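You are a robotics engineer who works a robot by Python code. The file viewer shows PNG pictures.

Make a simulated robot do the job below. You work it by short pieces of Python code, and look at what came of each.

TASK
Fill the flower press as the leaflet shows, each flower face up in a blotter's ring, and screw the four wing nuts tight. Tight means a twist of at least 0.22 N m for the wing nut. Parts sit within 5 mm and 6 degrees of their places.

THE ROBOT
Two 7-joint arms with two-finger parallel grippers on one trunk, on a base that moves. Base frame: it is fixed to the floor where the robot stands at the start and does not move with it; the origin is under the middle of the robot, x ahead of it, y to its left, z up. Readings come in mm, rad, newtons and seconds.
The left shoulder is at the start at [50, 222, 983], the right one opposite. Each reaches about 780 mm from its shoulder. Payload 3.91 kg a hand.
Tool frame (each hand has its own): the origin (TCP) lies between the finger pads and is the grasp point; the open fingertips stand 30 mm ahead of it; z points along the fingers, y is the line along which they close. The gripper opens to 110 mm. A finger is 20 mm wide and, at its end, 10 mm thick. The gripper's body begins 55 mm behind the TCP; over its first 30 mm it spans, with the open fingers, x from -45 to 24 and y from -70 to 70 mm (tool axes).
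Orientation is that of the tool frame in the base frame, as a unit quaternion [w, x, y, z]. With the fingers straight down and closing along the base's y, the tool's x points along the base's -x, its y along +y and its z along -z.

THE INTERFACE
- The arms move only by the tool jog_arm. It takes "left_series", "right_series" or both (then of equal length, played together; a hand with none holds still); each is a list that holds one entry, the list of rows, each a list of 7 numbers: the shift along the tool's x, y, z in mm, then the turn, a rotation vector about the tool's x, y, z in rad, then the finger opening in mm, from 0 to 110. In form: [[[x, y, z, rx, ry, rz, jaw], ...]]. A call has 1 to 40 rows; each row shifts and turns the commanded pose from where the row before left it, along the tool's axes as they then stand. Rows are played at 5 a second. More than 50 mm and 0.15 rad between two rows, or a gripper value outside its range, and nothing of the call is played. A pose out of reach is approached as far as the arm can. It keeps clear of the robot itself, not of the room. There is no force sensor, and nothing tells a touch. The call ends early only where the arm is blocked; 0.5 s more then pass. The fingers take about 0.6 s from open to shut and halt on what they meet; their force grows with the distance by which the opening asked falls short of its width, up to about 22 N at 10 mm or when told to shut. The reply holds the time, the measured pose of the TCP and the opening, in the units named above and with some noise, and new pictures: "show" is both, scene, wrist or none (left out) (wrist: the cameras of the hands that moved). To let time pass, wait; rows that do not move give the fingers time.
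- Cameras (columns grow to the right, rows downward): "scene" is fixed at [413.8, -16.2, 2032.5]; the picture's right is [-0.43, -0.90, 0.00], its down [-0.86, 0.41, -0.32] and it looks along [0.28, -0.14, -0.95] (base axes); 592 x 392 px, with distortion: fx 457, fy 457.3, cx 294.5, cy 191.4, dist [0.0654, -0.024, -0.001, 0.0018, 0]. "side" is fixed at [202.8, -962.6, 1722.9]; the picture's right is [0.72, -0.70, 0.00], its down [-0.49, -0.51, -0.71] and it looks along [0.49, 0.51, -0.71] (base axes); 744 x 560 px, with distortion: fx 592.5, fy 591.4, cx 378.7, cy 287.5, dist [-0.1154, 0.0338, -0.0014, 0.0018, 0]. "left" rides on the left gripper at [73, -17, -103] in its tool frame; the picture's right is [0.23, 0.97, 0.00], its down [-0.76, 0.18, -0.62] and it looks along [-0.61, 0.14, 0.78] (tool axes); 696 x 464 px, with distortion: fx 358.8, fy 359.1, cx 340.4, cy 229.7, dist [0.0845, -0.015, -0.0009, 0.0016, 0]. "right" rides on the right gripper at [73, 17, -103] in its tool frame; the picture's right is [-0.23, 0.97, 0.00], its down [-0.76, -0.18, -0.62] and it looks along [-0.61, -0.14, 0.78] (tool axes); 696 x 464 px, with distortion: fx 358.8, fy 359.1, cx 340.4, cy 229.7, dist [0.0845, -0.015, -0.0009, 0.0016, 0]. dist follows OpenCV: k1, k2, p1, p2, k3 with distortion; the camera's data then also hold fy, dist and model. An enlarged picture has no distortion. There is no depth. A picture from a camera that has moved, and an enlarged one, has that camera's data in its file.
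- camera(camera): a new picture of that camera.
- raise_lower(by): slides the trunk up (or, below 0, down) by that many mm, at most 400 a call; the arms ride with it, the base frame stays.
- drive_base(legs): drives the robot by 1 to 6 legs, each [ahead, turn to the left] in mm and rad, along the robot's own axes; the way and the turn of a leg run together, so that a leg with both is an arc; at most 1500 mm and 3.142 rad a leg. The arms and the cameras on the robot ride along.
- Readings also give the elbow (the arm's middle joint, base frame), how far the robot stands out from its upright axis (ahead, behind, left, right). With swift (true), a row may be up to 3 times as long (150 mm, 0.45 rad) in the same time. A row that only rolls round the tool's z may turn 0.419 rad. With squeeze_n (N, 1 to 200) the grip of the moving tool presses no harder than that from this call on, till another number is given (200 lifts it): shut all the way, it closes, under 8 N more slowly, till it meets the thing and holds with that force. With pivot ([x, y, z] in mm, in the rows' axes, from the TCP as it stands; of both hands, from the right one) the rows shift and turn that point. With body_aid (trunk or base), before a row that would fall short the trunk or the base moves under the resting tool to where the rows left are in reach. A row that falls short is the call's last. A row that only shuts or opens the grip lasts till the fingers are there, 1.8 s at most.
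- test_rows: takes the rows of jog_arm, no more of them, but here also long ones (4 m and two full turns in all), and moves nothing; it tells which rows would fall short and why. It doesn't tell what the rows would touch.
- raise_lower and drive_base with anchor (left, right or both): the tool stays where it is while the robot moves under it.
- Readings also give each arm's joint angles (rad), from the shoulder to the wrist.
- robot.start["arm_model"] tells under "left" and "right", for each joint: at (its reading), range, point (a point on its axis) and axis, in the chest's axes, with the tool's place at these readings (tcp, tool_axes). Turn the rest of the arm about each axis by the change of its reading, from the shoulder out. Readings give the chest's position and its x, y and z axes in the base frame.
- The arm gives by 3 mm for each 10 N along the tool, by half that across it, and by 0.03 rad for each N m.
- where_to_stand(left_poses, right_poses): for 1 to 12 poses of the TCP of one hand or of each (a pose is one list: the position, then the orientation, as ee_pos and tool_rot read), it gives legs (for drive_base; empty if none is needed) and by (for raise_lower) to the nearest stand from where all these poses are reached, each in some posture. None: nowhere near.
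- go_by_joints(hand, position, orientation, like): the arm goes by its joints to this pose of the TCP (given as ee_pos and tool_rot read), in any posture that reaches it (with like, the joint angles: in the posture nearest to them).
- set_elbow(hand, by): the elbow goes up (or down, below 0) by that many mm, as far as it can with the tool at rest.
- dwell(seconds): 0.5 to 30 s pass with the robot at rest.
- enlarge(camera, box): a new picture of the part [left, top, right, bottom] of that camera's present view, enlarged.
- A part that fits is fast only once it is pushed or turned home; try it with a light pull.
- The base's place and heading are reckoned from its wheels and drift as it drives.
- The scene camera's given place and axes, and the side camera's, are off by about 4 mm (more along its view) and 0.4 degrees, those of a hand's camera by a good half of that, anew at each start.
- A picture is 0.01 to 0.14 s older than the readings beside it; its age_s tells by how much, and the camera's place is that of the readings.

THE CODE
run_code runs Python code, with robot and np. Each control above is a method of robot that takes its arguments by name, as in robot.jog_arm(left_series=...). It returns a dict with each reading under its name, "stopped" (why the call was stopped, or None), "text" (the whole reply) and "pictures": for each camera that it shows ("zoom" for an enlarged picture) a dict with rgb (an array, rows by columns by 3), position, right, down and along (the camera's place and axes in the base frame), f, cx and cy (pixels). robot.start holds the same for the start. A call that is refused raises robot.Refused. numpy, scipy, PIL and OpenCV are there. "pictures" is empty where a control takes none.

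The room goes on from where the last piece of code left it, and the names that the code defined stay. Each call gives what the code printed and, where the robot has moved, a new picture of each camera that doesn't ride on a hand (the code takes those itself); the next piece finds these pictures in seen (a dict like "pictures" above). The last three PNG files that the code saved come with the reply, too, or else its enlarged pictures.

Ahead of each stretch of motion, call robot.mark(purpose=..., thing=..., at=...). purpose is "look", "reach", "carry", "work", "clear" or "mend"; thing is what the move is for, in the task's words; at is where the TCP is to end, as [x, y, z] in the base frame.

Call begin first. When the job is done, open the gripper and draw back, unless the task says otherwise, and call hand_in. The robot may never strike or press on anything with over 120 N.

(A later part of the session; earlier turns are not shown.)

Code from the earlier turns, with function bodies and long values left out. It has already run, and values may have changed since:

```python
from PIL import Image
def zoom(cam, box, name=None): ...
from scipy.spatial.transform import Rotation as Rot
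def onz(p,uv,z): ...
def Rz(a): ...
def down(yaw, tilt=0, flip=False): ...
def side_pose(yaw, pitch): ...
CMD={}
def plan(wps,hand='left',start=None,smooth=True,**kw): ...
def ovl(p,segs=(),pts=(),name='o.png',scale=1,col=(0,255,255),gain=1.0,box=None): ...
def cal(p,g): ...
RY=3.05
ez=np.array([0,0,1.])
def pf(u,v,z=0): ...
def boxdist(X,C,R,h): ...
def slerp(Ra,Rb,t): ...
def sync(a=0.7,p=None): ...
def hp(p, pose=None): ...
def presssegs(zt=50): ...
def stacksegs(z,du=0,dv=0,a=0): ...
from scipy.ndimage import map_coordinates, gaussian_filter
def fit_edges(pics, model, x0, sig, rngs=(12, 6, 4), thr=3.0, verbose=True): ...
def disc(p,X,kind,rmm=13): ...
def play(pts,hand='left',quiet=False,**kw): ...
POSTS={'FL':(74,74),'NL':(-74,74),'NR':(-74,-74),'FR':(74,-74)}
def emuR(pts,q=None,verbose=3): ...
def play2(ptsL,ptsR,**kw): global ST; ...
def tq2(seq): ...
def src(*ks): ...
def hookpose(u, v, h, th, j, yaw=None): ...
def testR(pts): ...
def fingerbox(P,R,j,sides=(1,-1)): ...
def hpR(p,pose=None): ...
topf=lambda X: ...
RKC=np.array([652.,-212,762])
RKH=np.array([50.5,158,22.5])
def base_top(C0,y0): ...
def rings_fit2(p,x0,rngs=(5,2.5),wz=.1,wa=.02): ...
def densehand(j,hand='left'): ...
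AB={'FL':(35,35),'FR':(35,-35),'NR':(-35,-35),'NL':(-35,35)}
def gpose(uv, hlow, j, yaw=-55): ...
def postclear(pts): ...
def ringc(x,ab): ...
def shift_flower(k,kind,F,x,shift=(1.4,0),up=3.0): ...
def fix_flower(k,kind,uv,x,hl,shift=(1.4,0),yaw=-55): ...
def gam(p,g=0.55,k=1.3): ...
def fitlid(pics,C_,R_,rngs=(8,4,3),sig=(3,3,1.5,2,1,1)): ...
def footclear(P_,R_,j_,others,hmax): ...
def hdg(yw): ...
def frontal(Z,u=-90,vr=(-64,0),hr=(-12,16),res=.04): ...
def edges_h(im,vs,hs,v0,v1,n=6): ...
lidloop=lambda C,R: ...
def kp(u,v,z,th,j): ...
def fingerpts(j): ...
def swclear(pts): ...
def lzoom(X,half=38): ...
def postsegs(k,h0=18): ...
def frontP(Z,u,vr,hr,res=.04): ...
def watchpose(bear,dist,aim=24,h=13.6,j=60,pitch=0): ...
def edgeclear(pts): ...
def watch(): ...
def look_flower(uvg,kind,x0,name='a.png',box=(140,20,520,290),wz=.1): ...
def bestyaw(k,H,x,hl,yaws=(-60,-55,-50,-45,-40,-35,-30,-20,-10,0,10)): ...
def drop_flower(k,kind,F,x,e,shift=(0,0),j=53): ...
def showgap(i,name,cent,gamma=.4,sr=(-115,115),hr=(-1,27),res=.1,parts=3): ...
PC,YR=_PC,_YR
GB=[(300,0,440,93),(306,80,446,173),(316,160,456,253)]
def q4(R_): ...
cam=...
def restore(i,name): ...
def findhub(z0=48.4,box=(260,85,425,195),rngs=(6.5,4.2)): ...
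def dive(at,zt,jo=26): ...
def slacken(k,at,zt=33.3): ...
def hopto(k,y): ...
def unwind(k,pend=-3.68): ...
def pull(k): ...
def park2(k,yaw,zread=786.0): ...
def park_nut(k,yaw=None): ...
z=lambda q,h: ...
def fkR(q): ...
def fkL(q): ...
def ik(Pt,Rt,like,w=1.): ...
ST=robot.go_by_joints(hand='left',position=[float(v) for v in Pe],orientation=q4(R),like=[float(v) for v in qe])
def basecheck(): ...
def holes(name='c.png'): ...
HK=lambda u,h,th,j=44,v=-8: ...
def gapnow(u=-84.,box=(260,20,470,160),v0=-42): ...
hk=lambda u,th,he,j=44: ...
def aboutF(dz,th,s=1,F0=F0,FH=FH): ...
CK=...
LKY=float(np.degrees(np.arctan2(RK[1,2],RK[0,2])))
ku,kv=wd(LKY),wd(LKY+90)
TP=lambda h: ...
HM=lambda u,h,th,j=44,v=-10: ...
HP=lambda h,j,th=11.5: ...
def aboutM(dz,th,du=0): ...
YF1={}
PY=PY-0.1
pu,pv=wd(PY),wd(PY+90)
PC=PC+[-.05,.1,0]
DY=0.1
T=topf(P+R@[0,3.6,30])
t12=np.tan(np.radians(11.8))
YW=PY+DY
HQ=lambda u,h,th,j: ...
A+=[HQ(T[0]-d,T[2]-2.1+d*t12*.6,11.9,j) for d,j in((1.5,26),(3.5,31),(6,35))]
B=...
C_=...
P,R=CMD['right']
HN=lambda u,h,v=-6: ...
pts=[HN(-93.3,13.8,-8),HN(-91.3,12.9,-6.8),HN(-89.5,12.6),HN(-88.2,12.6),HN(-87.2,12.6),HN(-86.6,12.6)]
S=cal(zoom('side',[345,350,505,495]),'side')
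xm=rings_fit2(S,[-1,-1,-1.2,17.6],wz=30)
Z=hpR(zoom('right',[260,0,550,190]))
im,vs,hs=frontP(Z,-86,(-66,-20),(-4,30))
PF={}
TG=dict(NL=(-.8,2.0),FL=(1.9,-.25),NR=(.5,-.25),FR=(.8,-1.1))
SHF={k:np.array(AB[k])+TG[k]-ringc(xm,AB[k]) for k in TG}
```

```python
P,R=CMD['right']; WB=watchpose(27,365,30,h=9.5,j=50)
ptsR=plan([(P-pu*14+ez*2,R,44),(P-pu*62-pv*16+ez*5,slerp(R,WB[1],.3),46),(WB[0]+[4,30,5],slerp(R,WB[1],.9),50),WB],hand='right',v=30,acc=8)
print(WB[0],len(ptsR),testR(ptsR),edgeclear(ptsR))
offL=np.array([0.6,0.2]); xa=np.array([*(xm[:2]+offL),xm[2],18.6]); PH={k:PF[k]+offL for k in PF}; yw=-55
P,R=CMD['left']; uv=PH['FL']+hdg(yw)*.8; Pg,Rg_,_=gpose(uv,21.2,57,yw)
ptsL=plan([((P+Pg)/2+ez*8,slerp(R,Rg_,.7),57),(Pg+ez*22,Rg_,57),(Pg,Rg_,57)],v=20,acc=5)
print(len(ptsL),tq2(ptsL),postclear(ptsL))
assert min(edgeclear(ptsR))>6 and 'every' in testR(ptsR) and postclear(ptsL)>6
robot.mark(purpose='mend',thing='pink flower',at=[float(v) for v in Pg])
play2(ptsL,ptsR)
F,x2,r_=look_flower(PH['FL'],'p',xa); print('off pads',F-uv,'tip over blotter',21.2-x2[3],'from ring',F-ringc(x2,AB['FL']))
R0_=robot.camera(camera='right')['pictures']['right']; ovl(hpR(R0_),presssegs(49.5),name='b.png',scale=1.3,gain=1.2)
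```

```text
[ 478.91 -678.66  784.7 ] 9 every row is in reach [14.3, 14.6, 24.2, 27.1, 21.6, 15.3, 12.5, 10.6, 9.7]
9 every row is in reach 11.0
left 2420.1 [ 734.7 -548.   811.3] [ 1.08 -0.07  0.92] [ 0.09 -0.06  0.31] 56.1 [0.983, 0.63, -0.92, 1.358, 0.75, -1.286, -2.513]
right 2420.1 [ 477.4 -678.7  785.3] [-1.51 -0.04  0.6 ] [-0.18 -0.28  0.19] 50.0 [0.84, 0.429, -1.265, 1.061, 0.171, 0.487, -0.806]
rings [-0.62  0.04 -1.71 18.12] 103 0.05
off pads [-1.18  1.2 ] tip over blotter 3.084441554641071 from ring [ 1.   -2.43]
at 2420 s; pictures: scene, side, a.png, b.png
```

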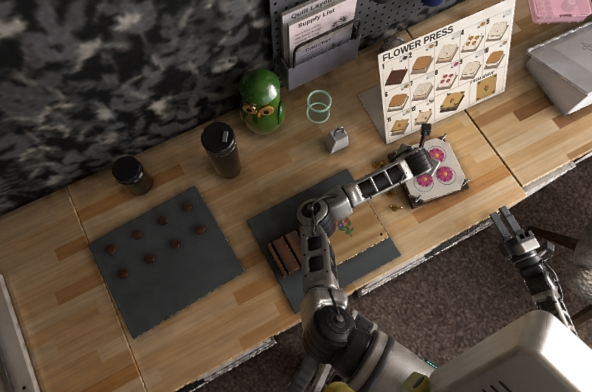

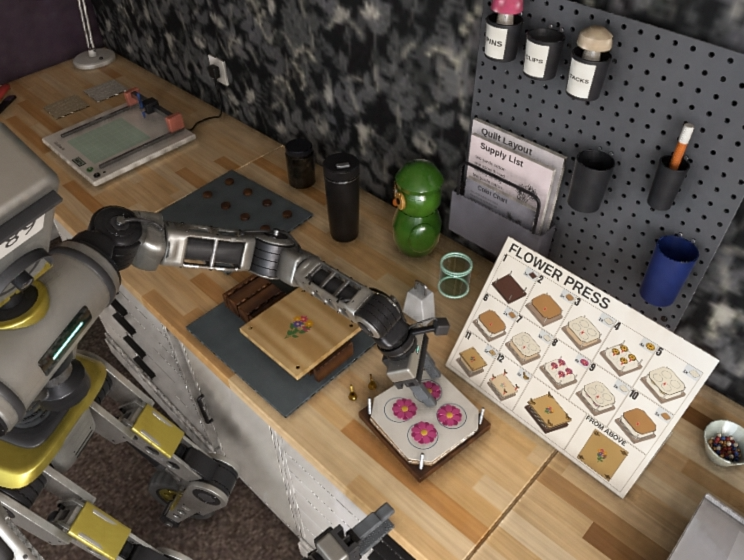

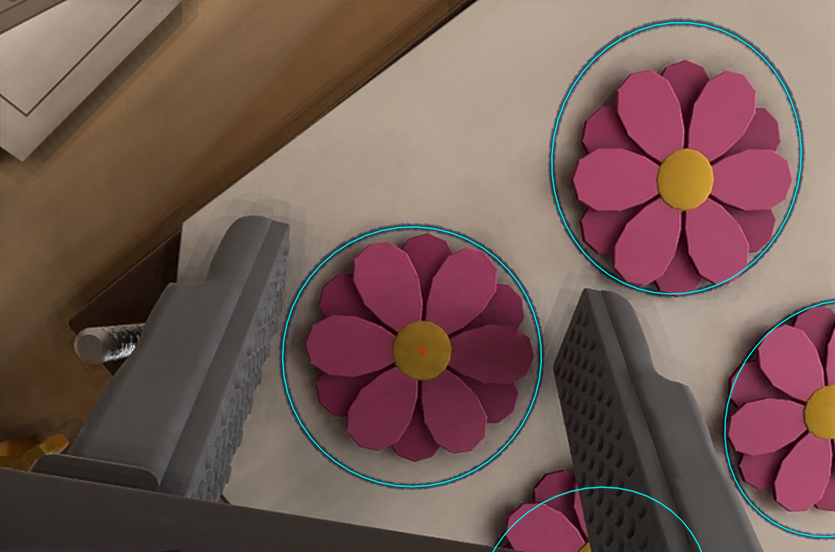

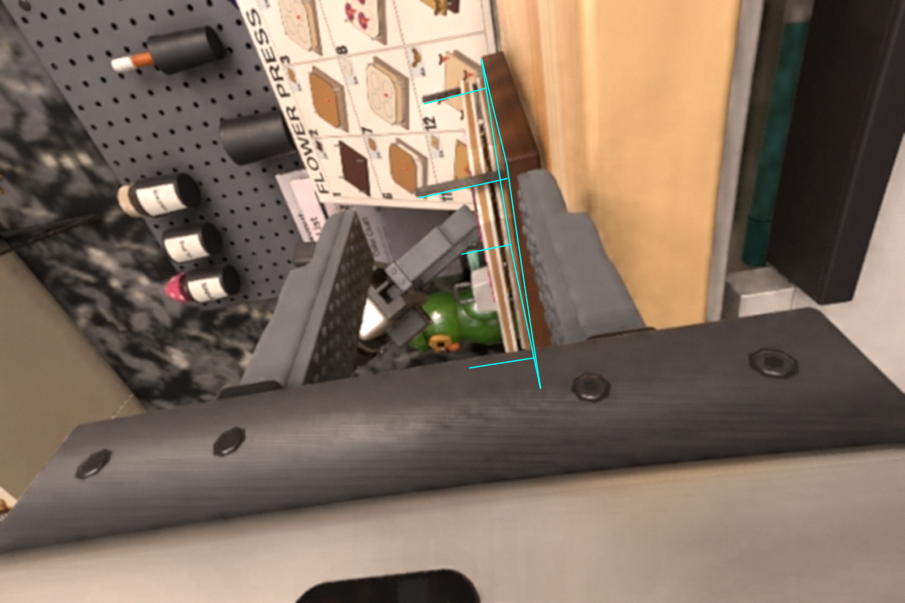

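```python
P,R=CMD['left']; e=(F+hdg(yw)*.6-uv)*.85; P=P+pu*e[0]+pv*e[1]-ez*1.6
play([(P,R,57),(P,R,57),(P,R,0)],quiet=True,squeeze_n=4)
F,x2,r_=look_flower(F,'p',x2); print('gripped',ST['left_opening'],F); assert 42<ST['left_opening']<50
F2,x2,e=shift_flower('FL','p',F,x2,SHF['FL']); assert np.linalg.norm(e)<3.5
F2,x2=drop_flower('FL','p',F2,x2,e,SHF['FL']); print('wanted',SHF['FL'])
for k in PF: PH[k]=ringc(x2,AB[k])+PF[k]-ringc(xm,AB[k])
PH['FL']=F2
```

```text
rings [-0.57 -0.57 -1.72 18.34] 81 0.05
gripped 45.8 [37.24 31.72]
rings [-0.85 -0.36 -1.68 17.33] 83 0.05
FL held, off target by [ 0.17 -0.3 ] opening 45.8
rings [-0.78 -0.49 -1.71 17.69] 87 0.05
FL let go, from ring centre [1.41 1.25]
wanted [1.17 1.38]
at 2423 s; pictures: scene, side, a.png
```

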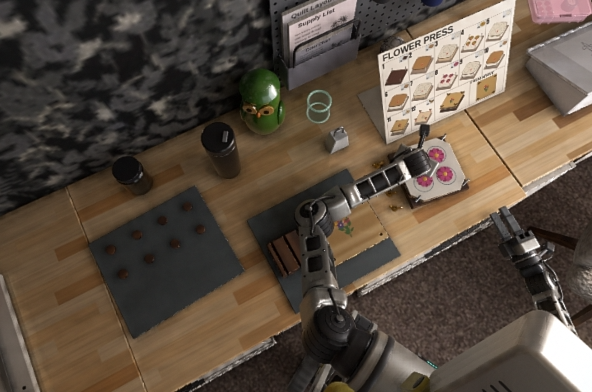

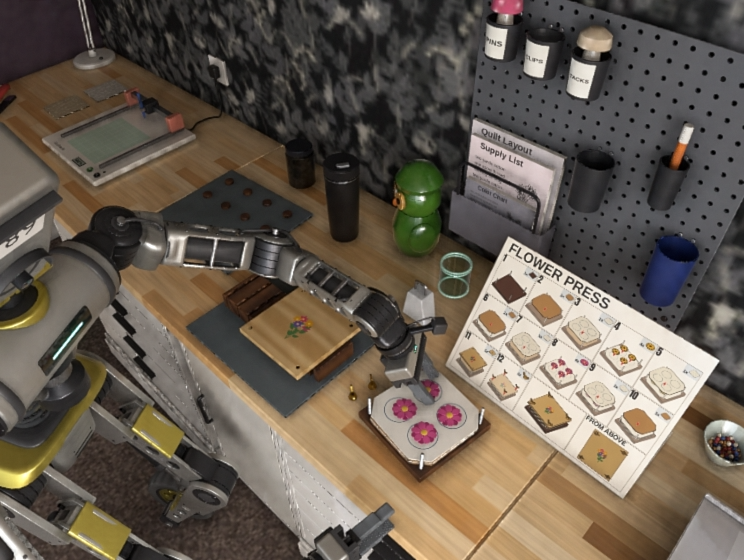

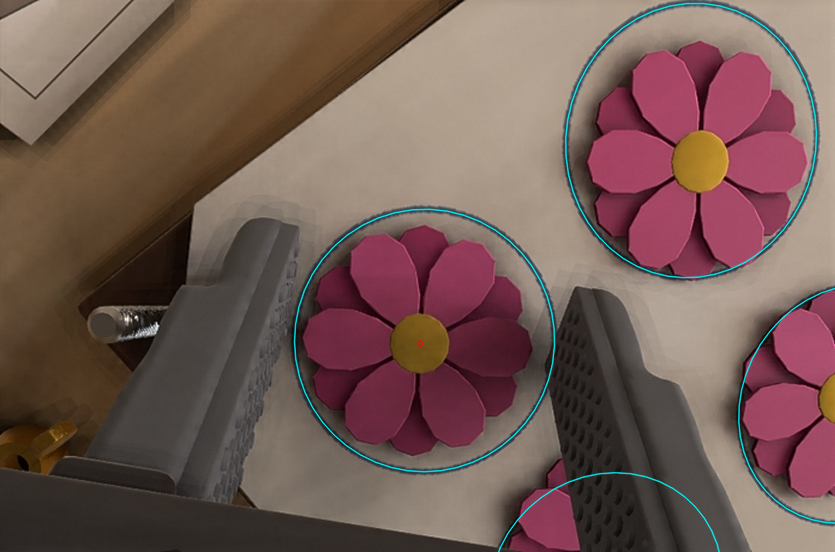

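```python
xa=np.array([-.6,-.5,-1.7,17.9])
F2,x2=fix_flower('FR','p',PH['FR']+hdg(-52)*.8,xa,19.6,shift=SHF['FR'],yaw=-52); PH['FR']=F2; print('wanted',SHF['FR'])
```

```text
FR 7 every row is in reach 12.6
rings [-0.49 -1.61 -1.32 18.37] 47 0.05
   before grip: flower off the pads by [ 0.22 -0.02] tip over blotter 1.23
few ring points 12
rings [-0.26 -2.03 -1.68 17.67] 53 0.06
   gripped 44.8 [ 33.01 -36.98]
rings [-0.37 -0.86 -1.65 17.56] 43 0.04
FR held, off target by [ 0.09 -1.22] opening 44.8
rings [-0.02 -0.72 -1.76 17.59] 57 0.05
FR let go, from ring centre [1.97 0.31]
wanted [2.14 0.5 ]
at 2428 s; pictures: scene, side, a.png
```

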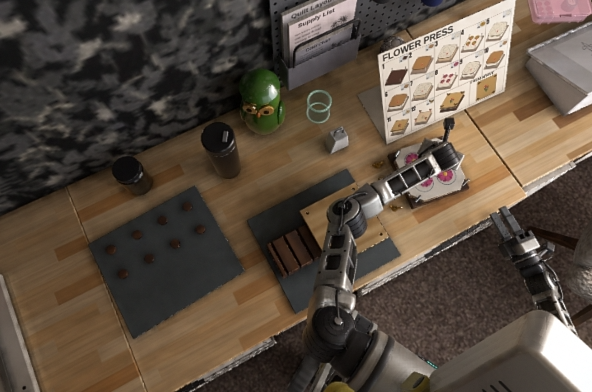

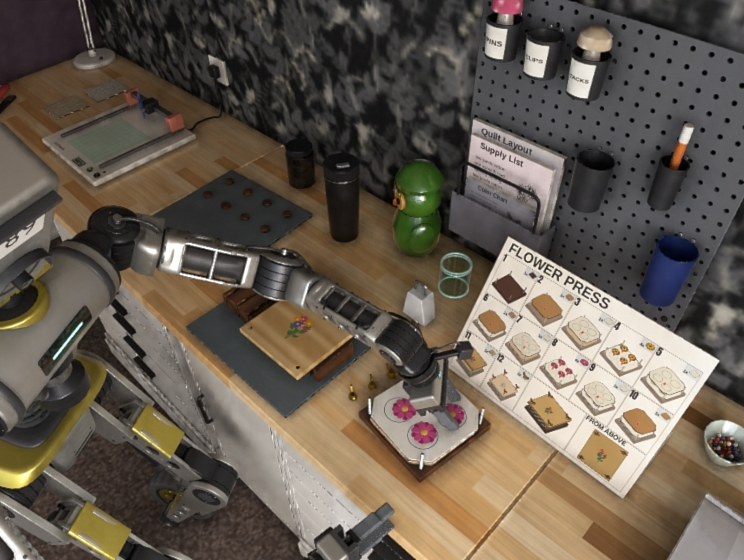

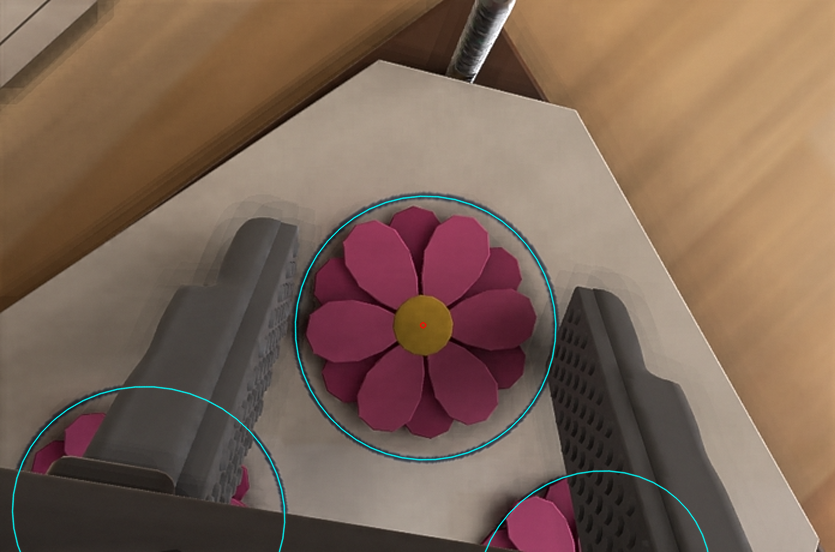

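```python
xa=np.array([-.9,-.9,-1.7,18.0])
for k in('NL','NR'): PH[k]=ringc(xa,AB[k])+PF[k]-ringc(xm,AB[k])
for k in('FL','FR'): PH[k]=ringc(xa,AB[k])+SHF[k]
Pf,Rf,_=gpose(PH['NR']+.8*hdg(-52),19.7,57,-52); print(footclear(Pf,Rf,57,PH,24))
F2,x2=fix_flower('NR','p',PH['NR']+.8*hdg(-52),xa,19.8,shift=SHF['NR'],yaw=-52); PH['NR']=F2; print('wanted',SHF['NR'])
```

```text
{'FL': 34.2, 'FR': 19.7, 'NR': 5.0, 'NL': 16.5}
NR 7 every row is in reach 13.6
rings [ 0.42 -0.65 -1.37 18.84] 109 0.05
   before grip: flower off the pads by [1.34 1.07] tip over blotter 0.96
rings [ 0.46 -0.58 -1.35 18.19] 101 0.04
   gripped 44.9 [-29.8  -34.81]
rings [-0.61 -0.7  -1.4  17.06] 97 0.06
NR held, off target by [1.   0.03] opening 44.9
rings [-0.13 -1.03 -1.4  18.81] 115 0.04
NR let go, from ring centre [ 1.63 -0.28]
wanted [ 1.81 -0.72]
at 2433 s; pictures: scene, side, a.png
```

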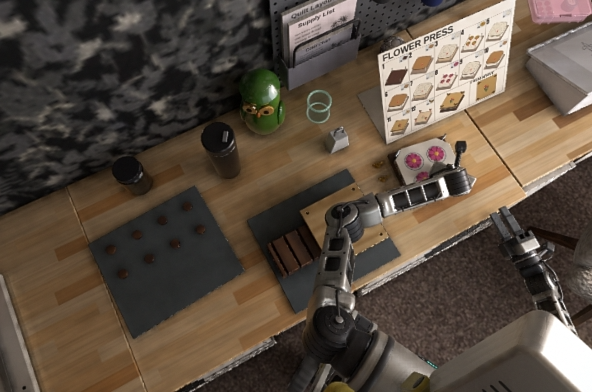

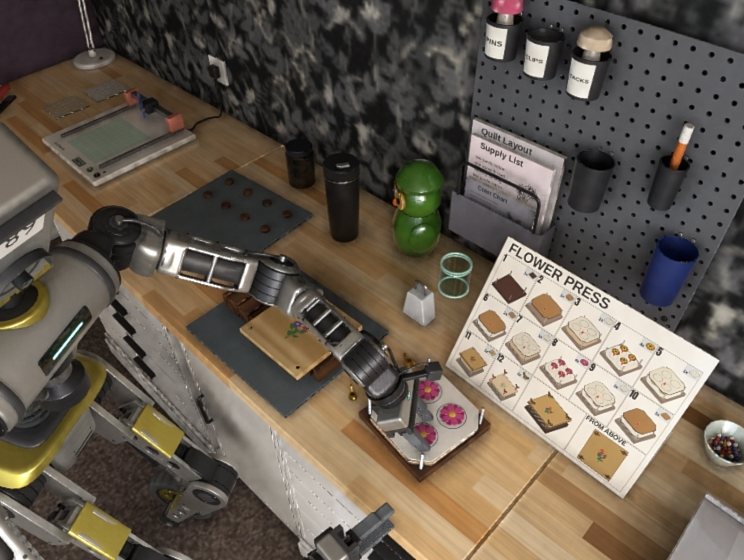

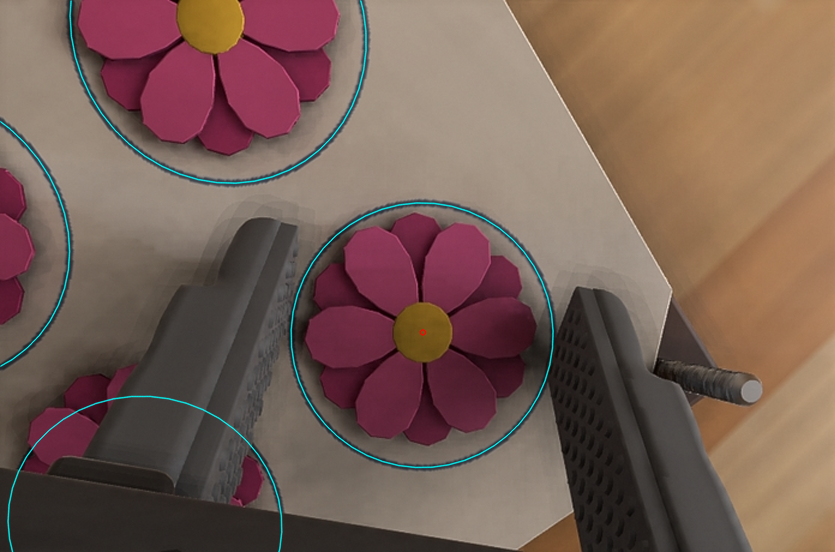

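```python
xa=np.array([-.2,0.,-1.5,18.7])
PH['NL']=ringc(xa,AB['NL'])+PF['NL']-ringc(xm,AB['NL'])
for k in('FL','FR','NR'): PH[k]=ringc(xa,AB[k])+SHF[k]
Pf,Rf,_=gpose(PH['NL']+.8*hdg(-52),20.4,57,-52); print(footclear(Pf,Rf,57,PH,25))
F2,x2=fix_flower('NL','p',PH['NL']+.8*hdg(-52),xa,20.5,shift=SHF['NL'],yaw=-52); PH['NL']=F2; print('wanted',SHF['NL'])
```

```text
{'FL': 11.0, 'FR': 64.4, 'NR': 12.8, 'NL': 5.0}
NL 7 every row is in reach 12.7
rings [-0.25 -0.93 -1.4  18.51] 135 0.05
   before grip: flower off the pads by [-0.34 -0.04] tip over blotter 1.99
rings [ 0.39 -1.36 -1.35 17.35] 131 0.05
   gripped 45.0 [-23.45  27.25]
rings [ 0.19 -0.67 -1.38 16.91] 113 0.07
NL held, off target by [ 0.12 -0.75] opening 45.0
rings [ 0.54 -0.87 -1.38 18.14] 117 0.06
NL let go, from ring centre [-1.69  1.38]
wanted [-1.56  1.56]
at 2439 s; pictures: scene, side, a.png
```

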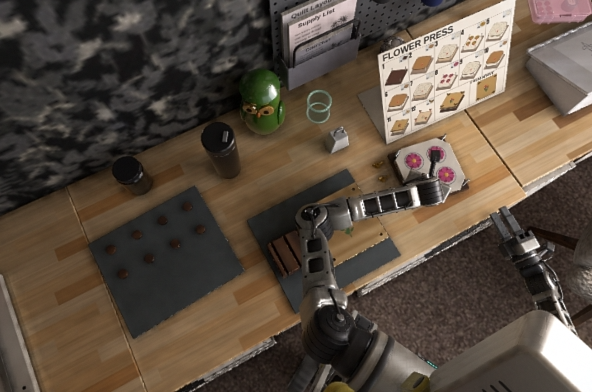

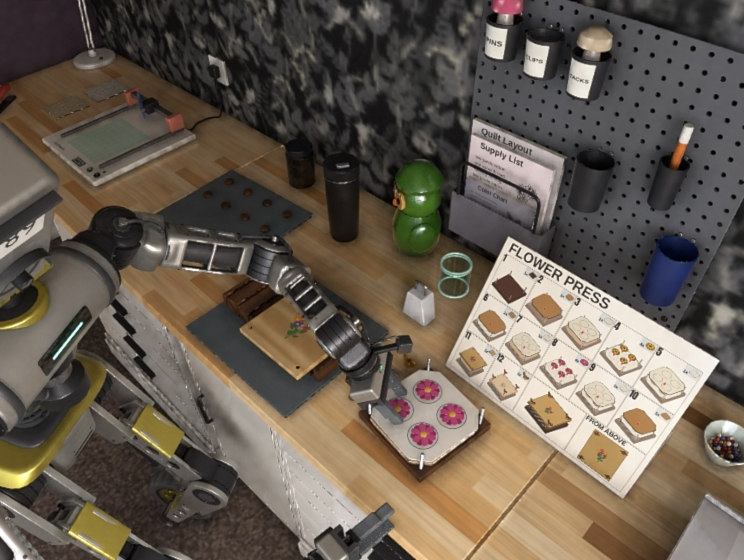

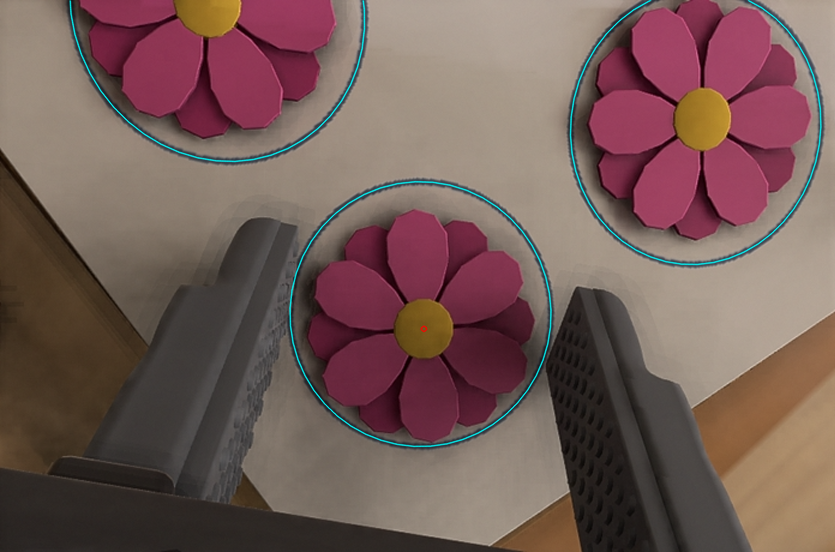

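```python
GBs,YRs=GB,YR; GB=[(306,45,462,149),(322,128,478,232),(330,185,486,289)]; YR=np.zeros(6)
i0=watch(); G=showgap(i0,'a.png',{'y'+k:(YF1[k],(11.5,4)) for k in YF1}); GB,YR=GBs,YRs
KR=np.array([ku,kv,ez]).T; K0=CK-[0,0,6]
P,R=CMD['left']; RV=down(-10,30,True); PV=pf(-30,20,190)
ptsL=plan([(P+ez*14,R,53),(P+ez*45+(PV-P)*[.1,.1,0],R,53),(PV,RV,0)],v=30,acc=7)
print(len(ptsL),tq2(ptsL),postclear(ptsL),[round(p[2]) for p in ptsL])
P,R=CMD['right']; Pa,Ra,_=kp(-132,-2,812.5,6.2,62)
ptsR=plan([(P+[0,70,16],slerp(R,Ra,.2),54),(np.array([492,-440,816.]),slerp(R,Ra,.75),59),(Pa-ku*10-kv*30+ez*1,Ra,62),(Pa,Ra,62)],hand='right',v=42,acc=10)
nx=[kp(-104,-2,813.6,6.2,62),kp(-88,-2,813.2,6.2,62)]
print(len(ptsR),testR(ptsR+nx),edgeclear(ptsR+nx)); print(swclear(ptsR+nx)); print([round(float(boxdist(p[0]+fingerpts(p[2])@p[1].T,RKC,Rz(RY),RKH).min())) for p in nx])
n=max(len(ptsL),len(ptsR)); print([round(float(np.linalg.norm((a[0]+densehand(a[2])@a[1].T)[:,None]-(b[0]+densehand(b[2],'right')@b[1].T)[None],axis=2).min())) for a,b in zip(ptsL+[ptsL[-1]]*n,ptsR+[ptsR[-1]]*(n-len(ptsR)))])
o=emuR(ptsR+nx,verbose=4)
```

```text
{'yFL': [28.0, -13.0], 'yFR': [-25.3, -70.8], 'yNR': [15.4, -38.0], 'yNL': [73.7, 25.4]}
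11 every row is in reach 38.0 [53, 53, 53, 48, 39, 29, 20, 12, 6, 2, 0]
13 every row is in reach [11.9, 16.2, 21.5, 25.1, 28.3, 31.1, 32.4, 31.3, 25.9, 24.4, 22.7, 22.1, 21.8, 9.9, 9.5]
[300.0, 281.3, 253.3, 215.5, 174.9, 134.5, 95.3, 60.1, 39.8, 33.0, 27.4, 22.6, 20.0, 6.4, 4.7]
[30, 14]
[137, 126, 108, 85, 90, 115, 133, 154, 171, 193, 214, 227, 234]
1 [ 479. -669.  787.] [ 0.82  0.44 -1.26  1.12  0.17  0.44 -0.82] E [  42. -549.  888.] W [ 289. -660.  788.] 0.0
5 [ 482. -541.  809.] [ 0.61  0.49 -1.16  1.64  0.15  0.04 -0.97] E [   7. -517.  855.] W [ 292. -540.  818.] 0.0
9 [ 500. -376.  815.] [ 0.3   0.26 -1.14  1.89 -0.05 -0.32 -1.14] E [  28. -425.  795.] W [ 311. -383.  833.] 0.0
13 [ 519. -280.  812.] [ 0.09  0.05 -1.19  1.85 -0.25 -0.4  -1.22] E [  52. -342.  776.] W [ 331. -290.  833.] 0.0
15 [ 563. -278.  813.] [ 0.16 -0.08 -1.19  1.69 -0.24 -0.38 -1.22] E [  95. -338.  782.] W [ 375. -288.  834.] 0.0
at 2439 s; pictures: scene, side, a.png
```

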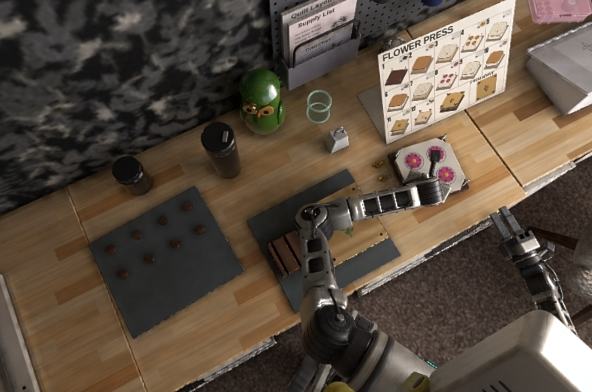

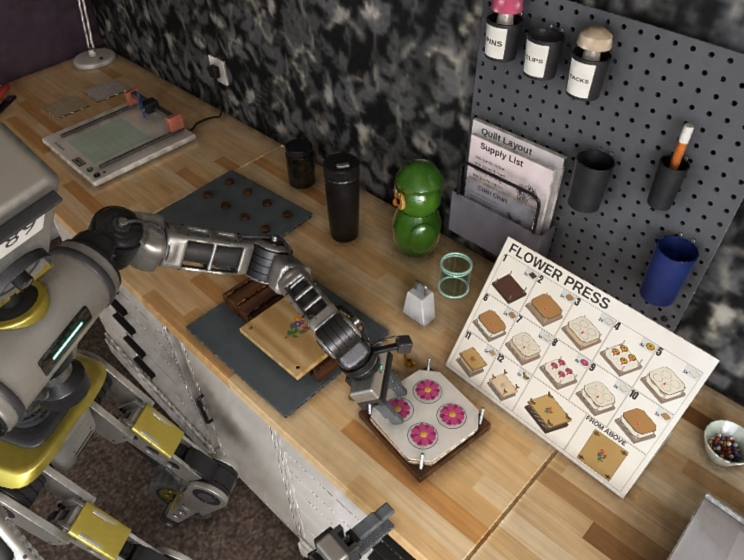

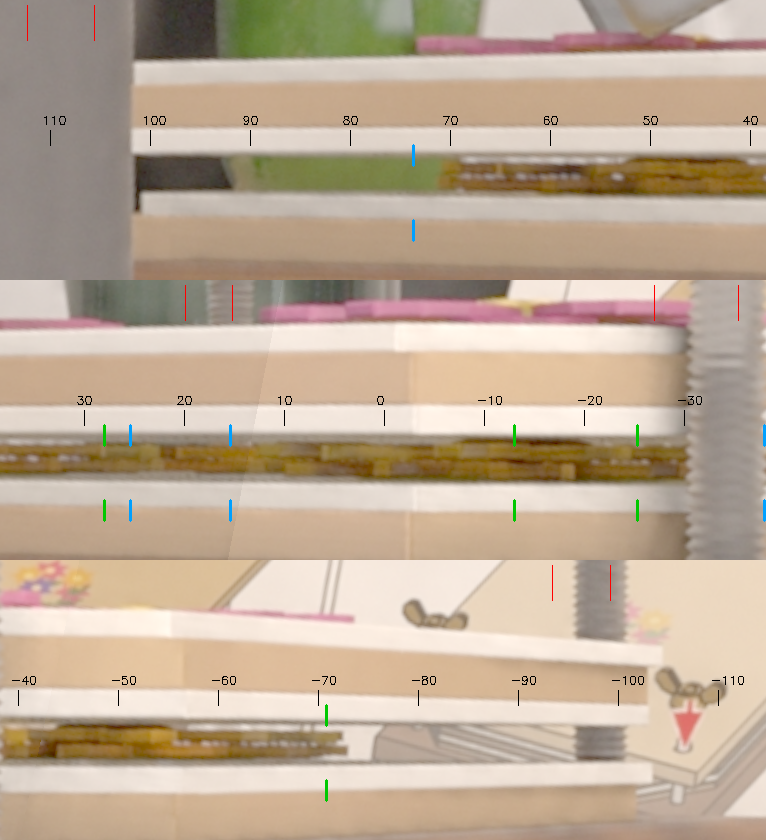

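```python
robot.mark(purpose='mend',thing='lid',at=[float(v) for v in nx[-1][0]])
play2(ptsL,ptsR)
S=cal(zoom('side',[345,350,505,495]),'side'); xm=rings_fit2(S,xm,rngs=(2.8,2),wz=30,wa=.02); PF1_={}
xb=fit_edges([S],base_top(PC,PY),[0,0,0,0],(3,3,.01,1.5),rngs=(6,4,3))
for k in AB:
    X=pf(*ringc(xm,AB[k]),17.6+3.7); uv,_=disc(S,X,'p'); PF1_[k]=topf(onz(S,uv,X[2]))[:2]; print(k,'from ring',(PF1_[k]-ringc(xm,AB[k])).round(2),'from nominal',(PF1_[k]-AB[k]).round(2))
Lf=hp(robot.camera(camera='left')['pictures']['left']); ovl(Lf,presssegs(49.5)[:4],name='c.png',scale=1.3)
P,R=CMD['right']; Z=hpR(zoom('right',(230,20,530,220))); Rk=side_pose(LKY,0); ovl(Z,fingerbox(P,R,62)+lidloop(CK,Rk),name='a.png',scale=1.3,gain=1.3)
im,vs,hs=frontal(Z,u=-90,vr=(-70,-10),hr=(-16,22))
for v0 in(-55,-40): print(v0,edges_h(im,vs,hs,v0,v0+6,8))
Image.fromarray(S['rgb']).save('b.png'); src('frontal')
```

```text
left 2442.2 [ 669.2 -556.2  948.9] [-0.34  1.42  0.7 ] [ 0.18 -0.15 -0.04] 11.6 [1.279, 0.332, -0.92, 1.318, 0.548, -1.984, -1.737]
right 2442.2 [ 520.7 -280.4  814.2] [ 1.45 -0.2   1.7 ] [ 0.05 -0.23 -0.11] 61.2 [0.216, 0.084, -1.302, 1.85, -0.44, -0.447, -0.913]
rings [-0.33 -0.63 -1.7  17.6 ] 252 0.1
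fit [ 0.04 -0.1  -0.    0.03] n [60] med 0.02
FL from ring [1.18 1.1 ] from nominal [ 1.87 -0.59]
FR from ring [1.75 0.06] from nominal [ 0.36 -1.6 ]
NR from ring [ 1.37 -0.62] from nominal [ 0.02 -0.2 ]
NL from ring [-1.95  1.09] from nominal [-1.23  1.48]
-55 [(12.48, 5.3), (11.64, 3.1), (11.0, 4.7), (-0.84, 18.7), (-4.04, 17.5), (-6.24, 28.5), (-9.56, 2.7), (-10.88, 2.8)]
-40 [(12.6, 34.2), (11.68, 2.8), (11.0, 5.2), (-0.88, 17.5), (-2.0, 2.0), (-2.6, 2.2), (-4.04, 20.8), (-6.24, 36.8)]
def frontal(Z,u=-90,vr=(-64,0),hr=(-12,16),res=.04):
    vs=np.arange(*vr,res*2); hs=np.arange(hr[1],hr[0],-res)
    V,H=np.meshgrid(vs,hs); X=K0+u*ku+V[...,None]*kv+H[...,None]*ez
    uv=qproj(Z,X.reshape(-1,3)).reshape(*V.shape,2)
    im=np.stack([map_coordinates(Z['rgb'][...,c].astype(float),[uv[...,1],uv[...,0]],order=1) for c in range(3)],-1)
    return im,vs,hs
at 2442 s; pictures: scene, side, c.png, a.png, b.png
```

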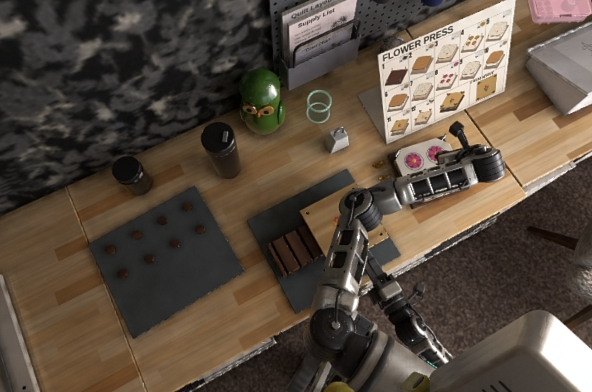

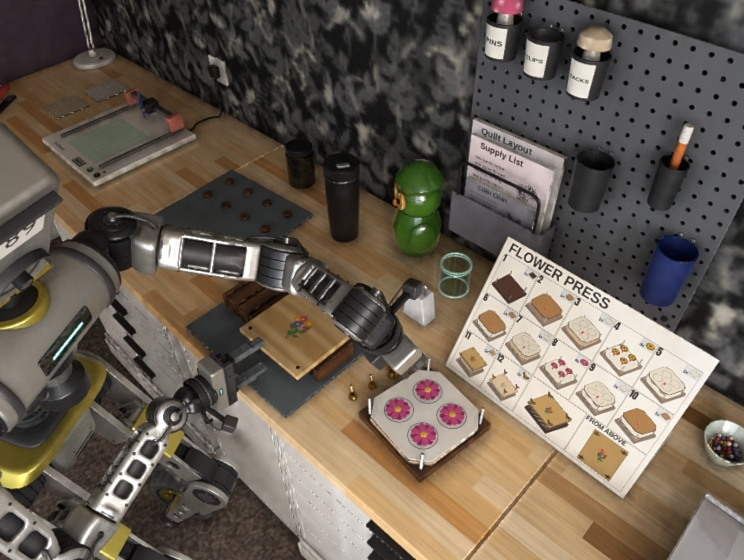

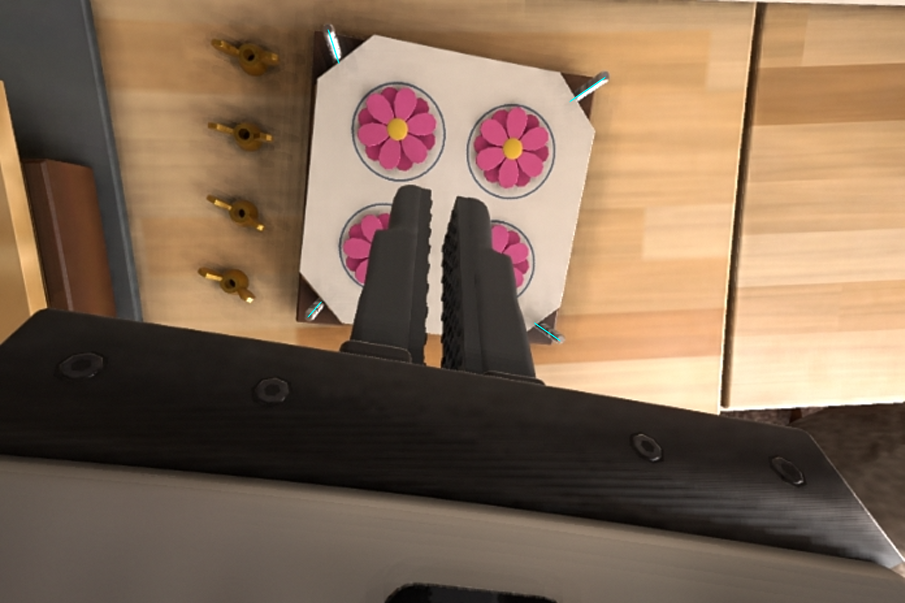

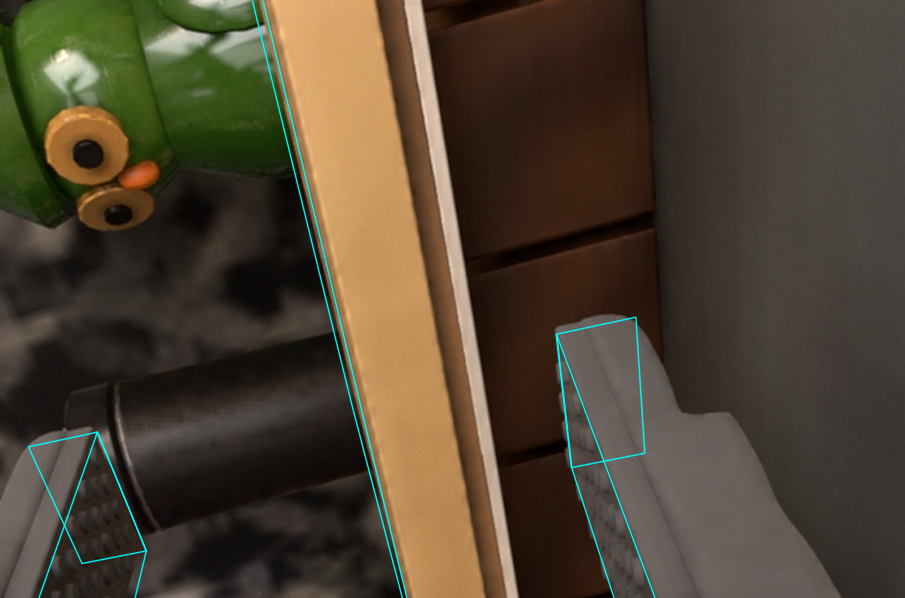

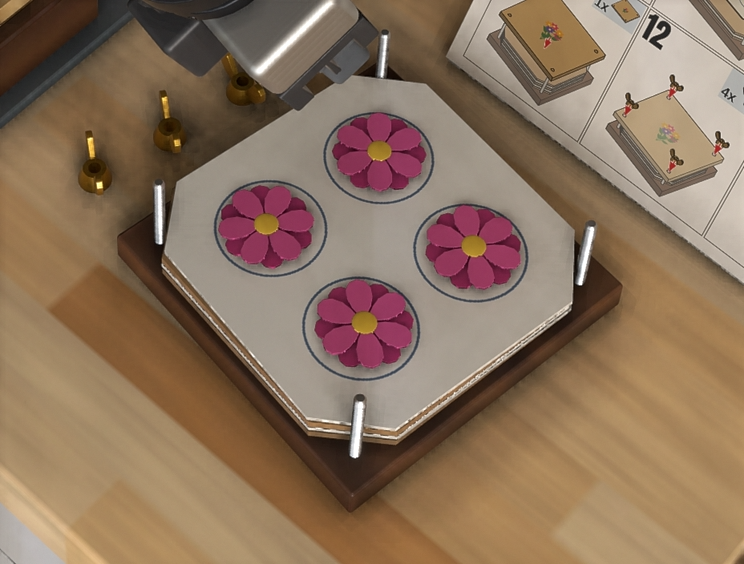

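```python
P,R=CMD['right']; CMD['right']=(P+ez*.9,R)
Z1=hpR(zoom('right',(250,0,400,100))); Z2=hpR(zoom('right',(300,150,460,270)))
ims=[]
for Z,vr in((Z1,(-95,-30)),(Z2,(-10,60))):
    im,vs,hs=frontal(Z,u=-86.,vr=vr,hr=(-10,6)); ims.append(np.clip(255*(im/255.)**.55,0,255).astype(np.uint8)[:,::-1])
    for h0,h1 in((2,4),(-3.2,-1.8),(-5.4,-4.5)):
        pr=np.log(im[(hs>h0)&(hs<h1)].mean((0,2))+3); g=np.abs(np.gradient(gaussian_filter(pr,2))); pk=sorted([i for i in range(5,len(g)-5) if g[i]==g[max(0,i-12):i+13].max()],key=lambda i:-g[i])[:4]
        print(vr,h0,[(round(float(vs[i]),1),round(float(g[i]*100),1)) for i in pk])
W=max(i.shape[1] for i in ims); Image.fromarray(np.vstack([np.pad(i,((0,4),(0,W-i.shape[1]),(0,0))) for i in ims])).save('a.png')
Image.fromarray(gam(robot.camera(camera='right')['pictures']['right'],.7,1.1)).resize((1044,696)).save('b.png'); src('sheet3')
```

```text
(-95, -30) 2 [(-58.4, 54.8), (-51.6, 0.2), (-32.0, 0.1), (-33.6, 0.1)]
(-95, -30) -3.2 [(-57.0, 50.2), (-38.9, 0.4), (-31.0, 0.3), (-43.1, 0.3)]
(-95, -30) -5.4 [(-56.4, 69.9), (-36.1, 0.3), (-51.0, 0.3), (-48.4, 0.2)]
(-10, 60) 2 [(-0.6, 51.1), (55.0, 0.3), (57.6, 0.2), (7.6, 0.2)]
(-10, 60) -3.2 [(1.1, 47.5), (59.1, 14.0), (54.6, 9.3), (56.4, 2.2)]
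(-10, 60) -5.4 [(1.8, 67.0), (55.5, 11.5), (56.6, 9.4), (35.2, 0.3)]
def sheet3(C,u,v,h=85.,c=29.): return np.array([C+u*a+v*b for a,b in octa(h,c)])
at 2442 s; pictures: a.png, b.png
```

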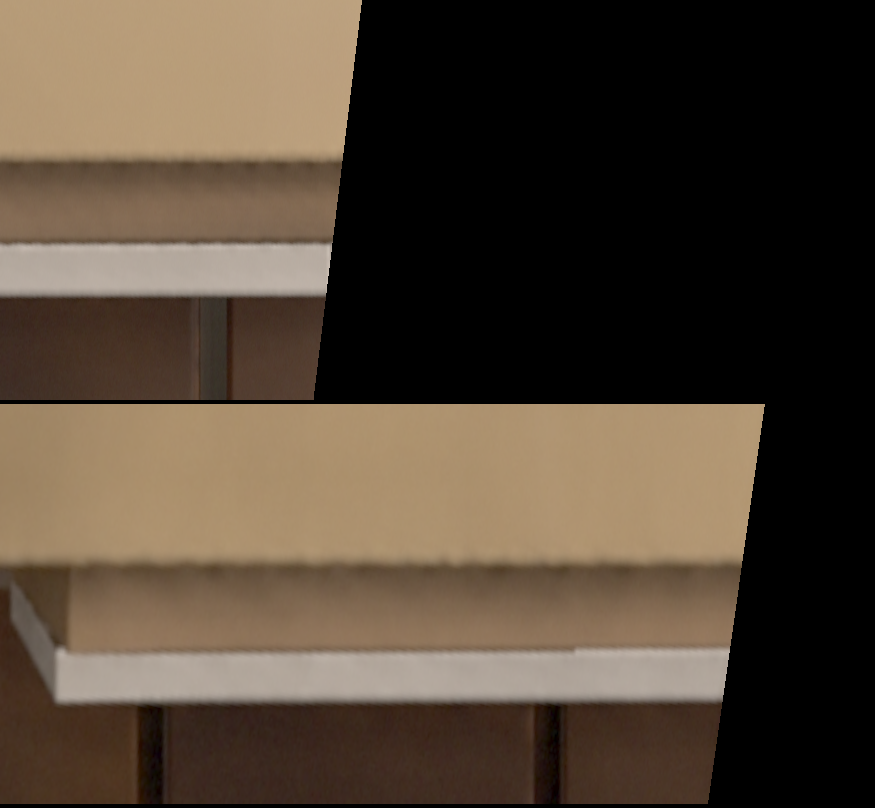

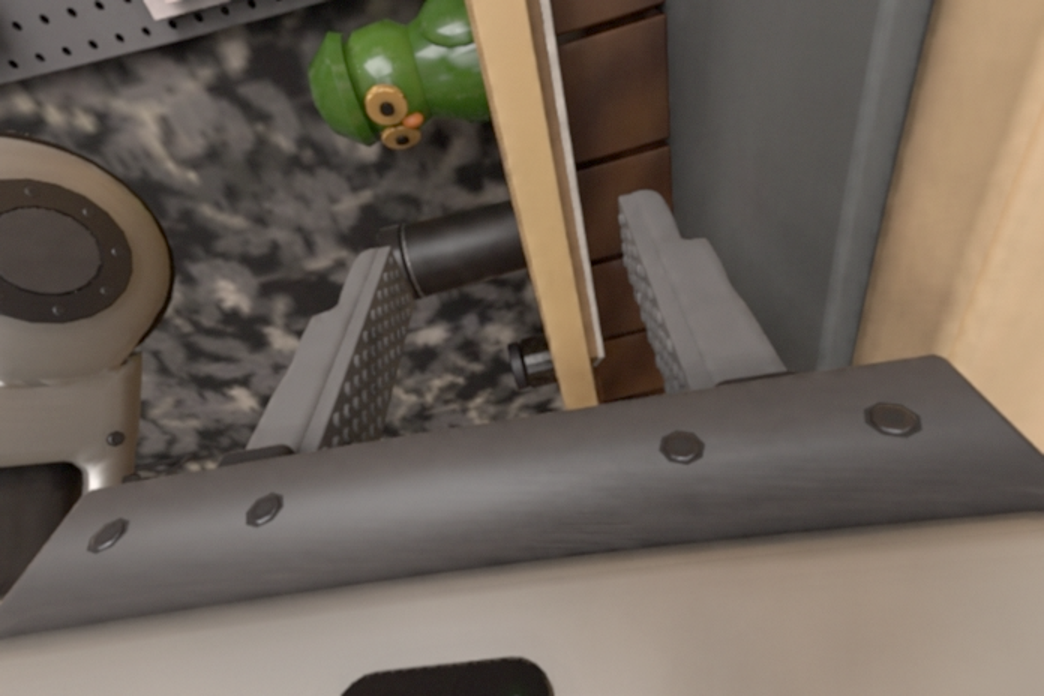

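```python
b=plan([kp(-104,-2,813.6,6.2,62),kp(-87,-2,813.1,6.2,62)],hand='right',v=14,acc=6); print(swclear(b),edgeclear(b))
play(b+[(b[-1][0],b[-1][1],62)]+[(b[-1][0],b[-1][1],j) for j in(54,46,38,30,23,17,0)],hand='right',squeeze_n=200)
P,R=CMD['right']
Sl=cal(zoom('side',[215,265,385,400]),'side'); Cc=cal(zoom('scene',[290,170,410,280]),'scene')
C3,R3=fitlid([Sl,Cc],P+R@[-2,-3,88],R,sig=(3,3,1.5,2,1,1)); print('lid in tool',R.T@(C3-P),np.degrees(Rot.from_matrix(R.T@R3).as_rotvec()))
ovl(Sl,lidloop(C3,R3),name='a.png',scale=1.2)
Z=hpR(zoom('right',(200,0,470,180))); ovl(Z,fingerbox(P,R,ST['right_opening']),name='b.png',scale=1.2,gain=1.3)
sync(0.5,cam('left'))
Lf=hp(robot.camera(camera='left')['pictures']['left'])
LB={k:lzoom(pf(a,b,55)) for k,(a,b) in POSTS.items()}; print(LB,ST['left_opening'])
LZ0={k:hp(zoom('left',LB[k])) for k in LB}; LW0=hp(zoom('left',(120,0,570,300)))
ims=[]
for k in('FL','FR','NL','NR'):
    ovl(LZ0[k],postsegs(k),name='t.png',scale=.75,gain=1.3); ims.append(np.array(Image.open('t.png')))
Image.fromarray(np.vstack([np.hstack(ims[:2]),np.hstack(ims[2:])])).save('c.png')
```

```text
[14.7, 7.5, 6.4, 5.3, 4.8] [22.8, 15.4, 9.9, 9.7, 4.4]
t=2450.5 P [ 563.5 -277.9  812.5] dP [-0.69 -0.03 -0.6 ] dR [-0.09  0.22 -0.21] jaw 17.5 q [ 0.31 -0.04 -1.33  1.68 -0.46 -0.45 -0.83] elb [ 106. -380.  791.] chest z 1071.3
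fit [ 2.2   0.58 -1.51 -0.08  0.59  0.05] n [149, 189] med 0.56
lid [ 653.97 -270.73  805.07] yaw 2.89 tilt 5.61 roll 0.05
lid in tool [-2.47 -1.74 90.38] [0.59 0.08 0.06]
sync [-0.13  0.81  1.36] [ 0.15 -0.11 -0.02]
{'FL': (195, 0, 309, 76), 'NL': (179, 206, 293, 282), 'NR': (376, 225, 490, 301), 'FR': (411, 19, 525, 95)} 0.0
at 2454 s; pictures: scene, side, b.png, t.png, c.png
```

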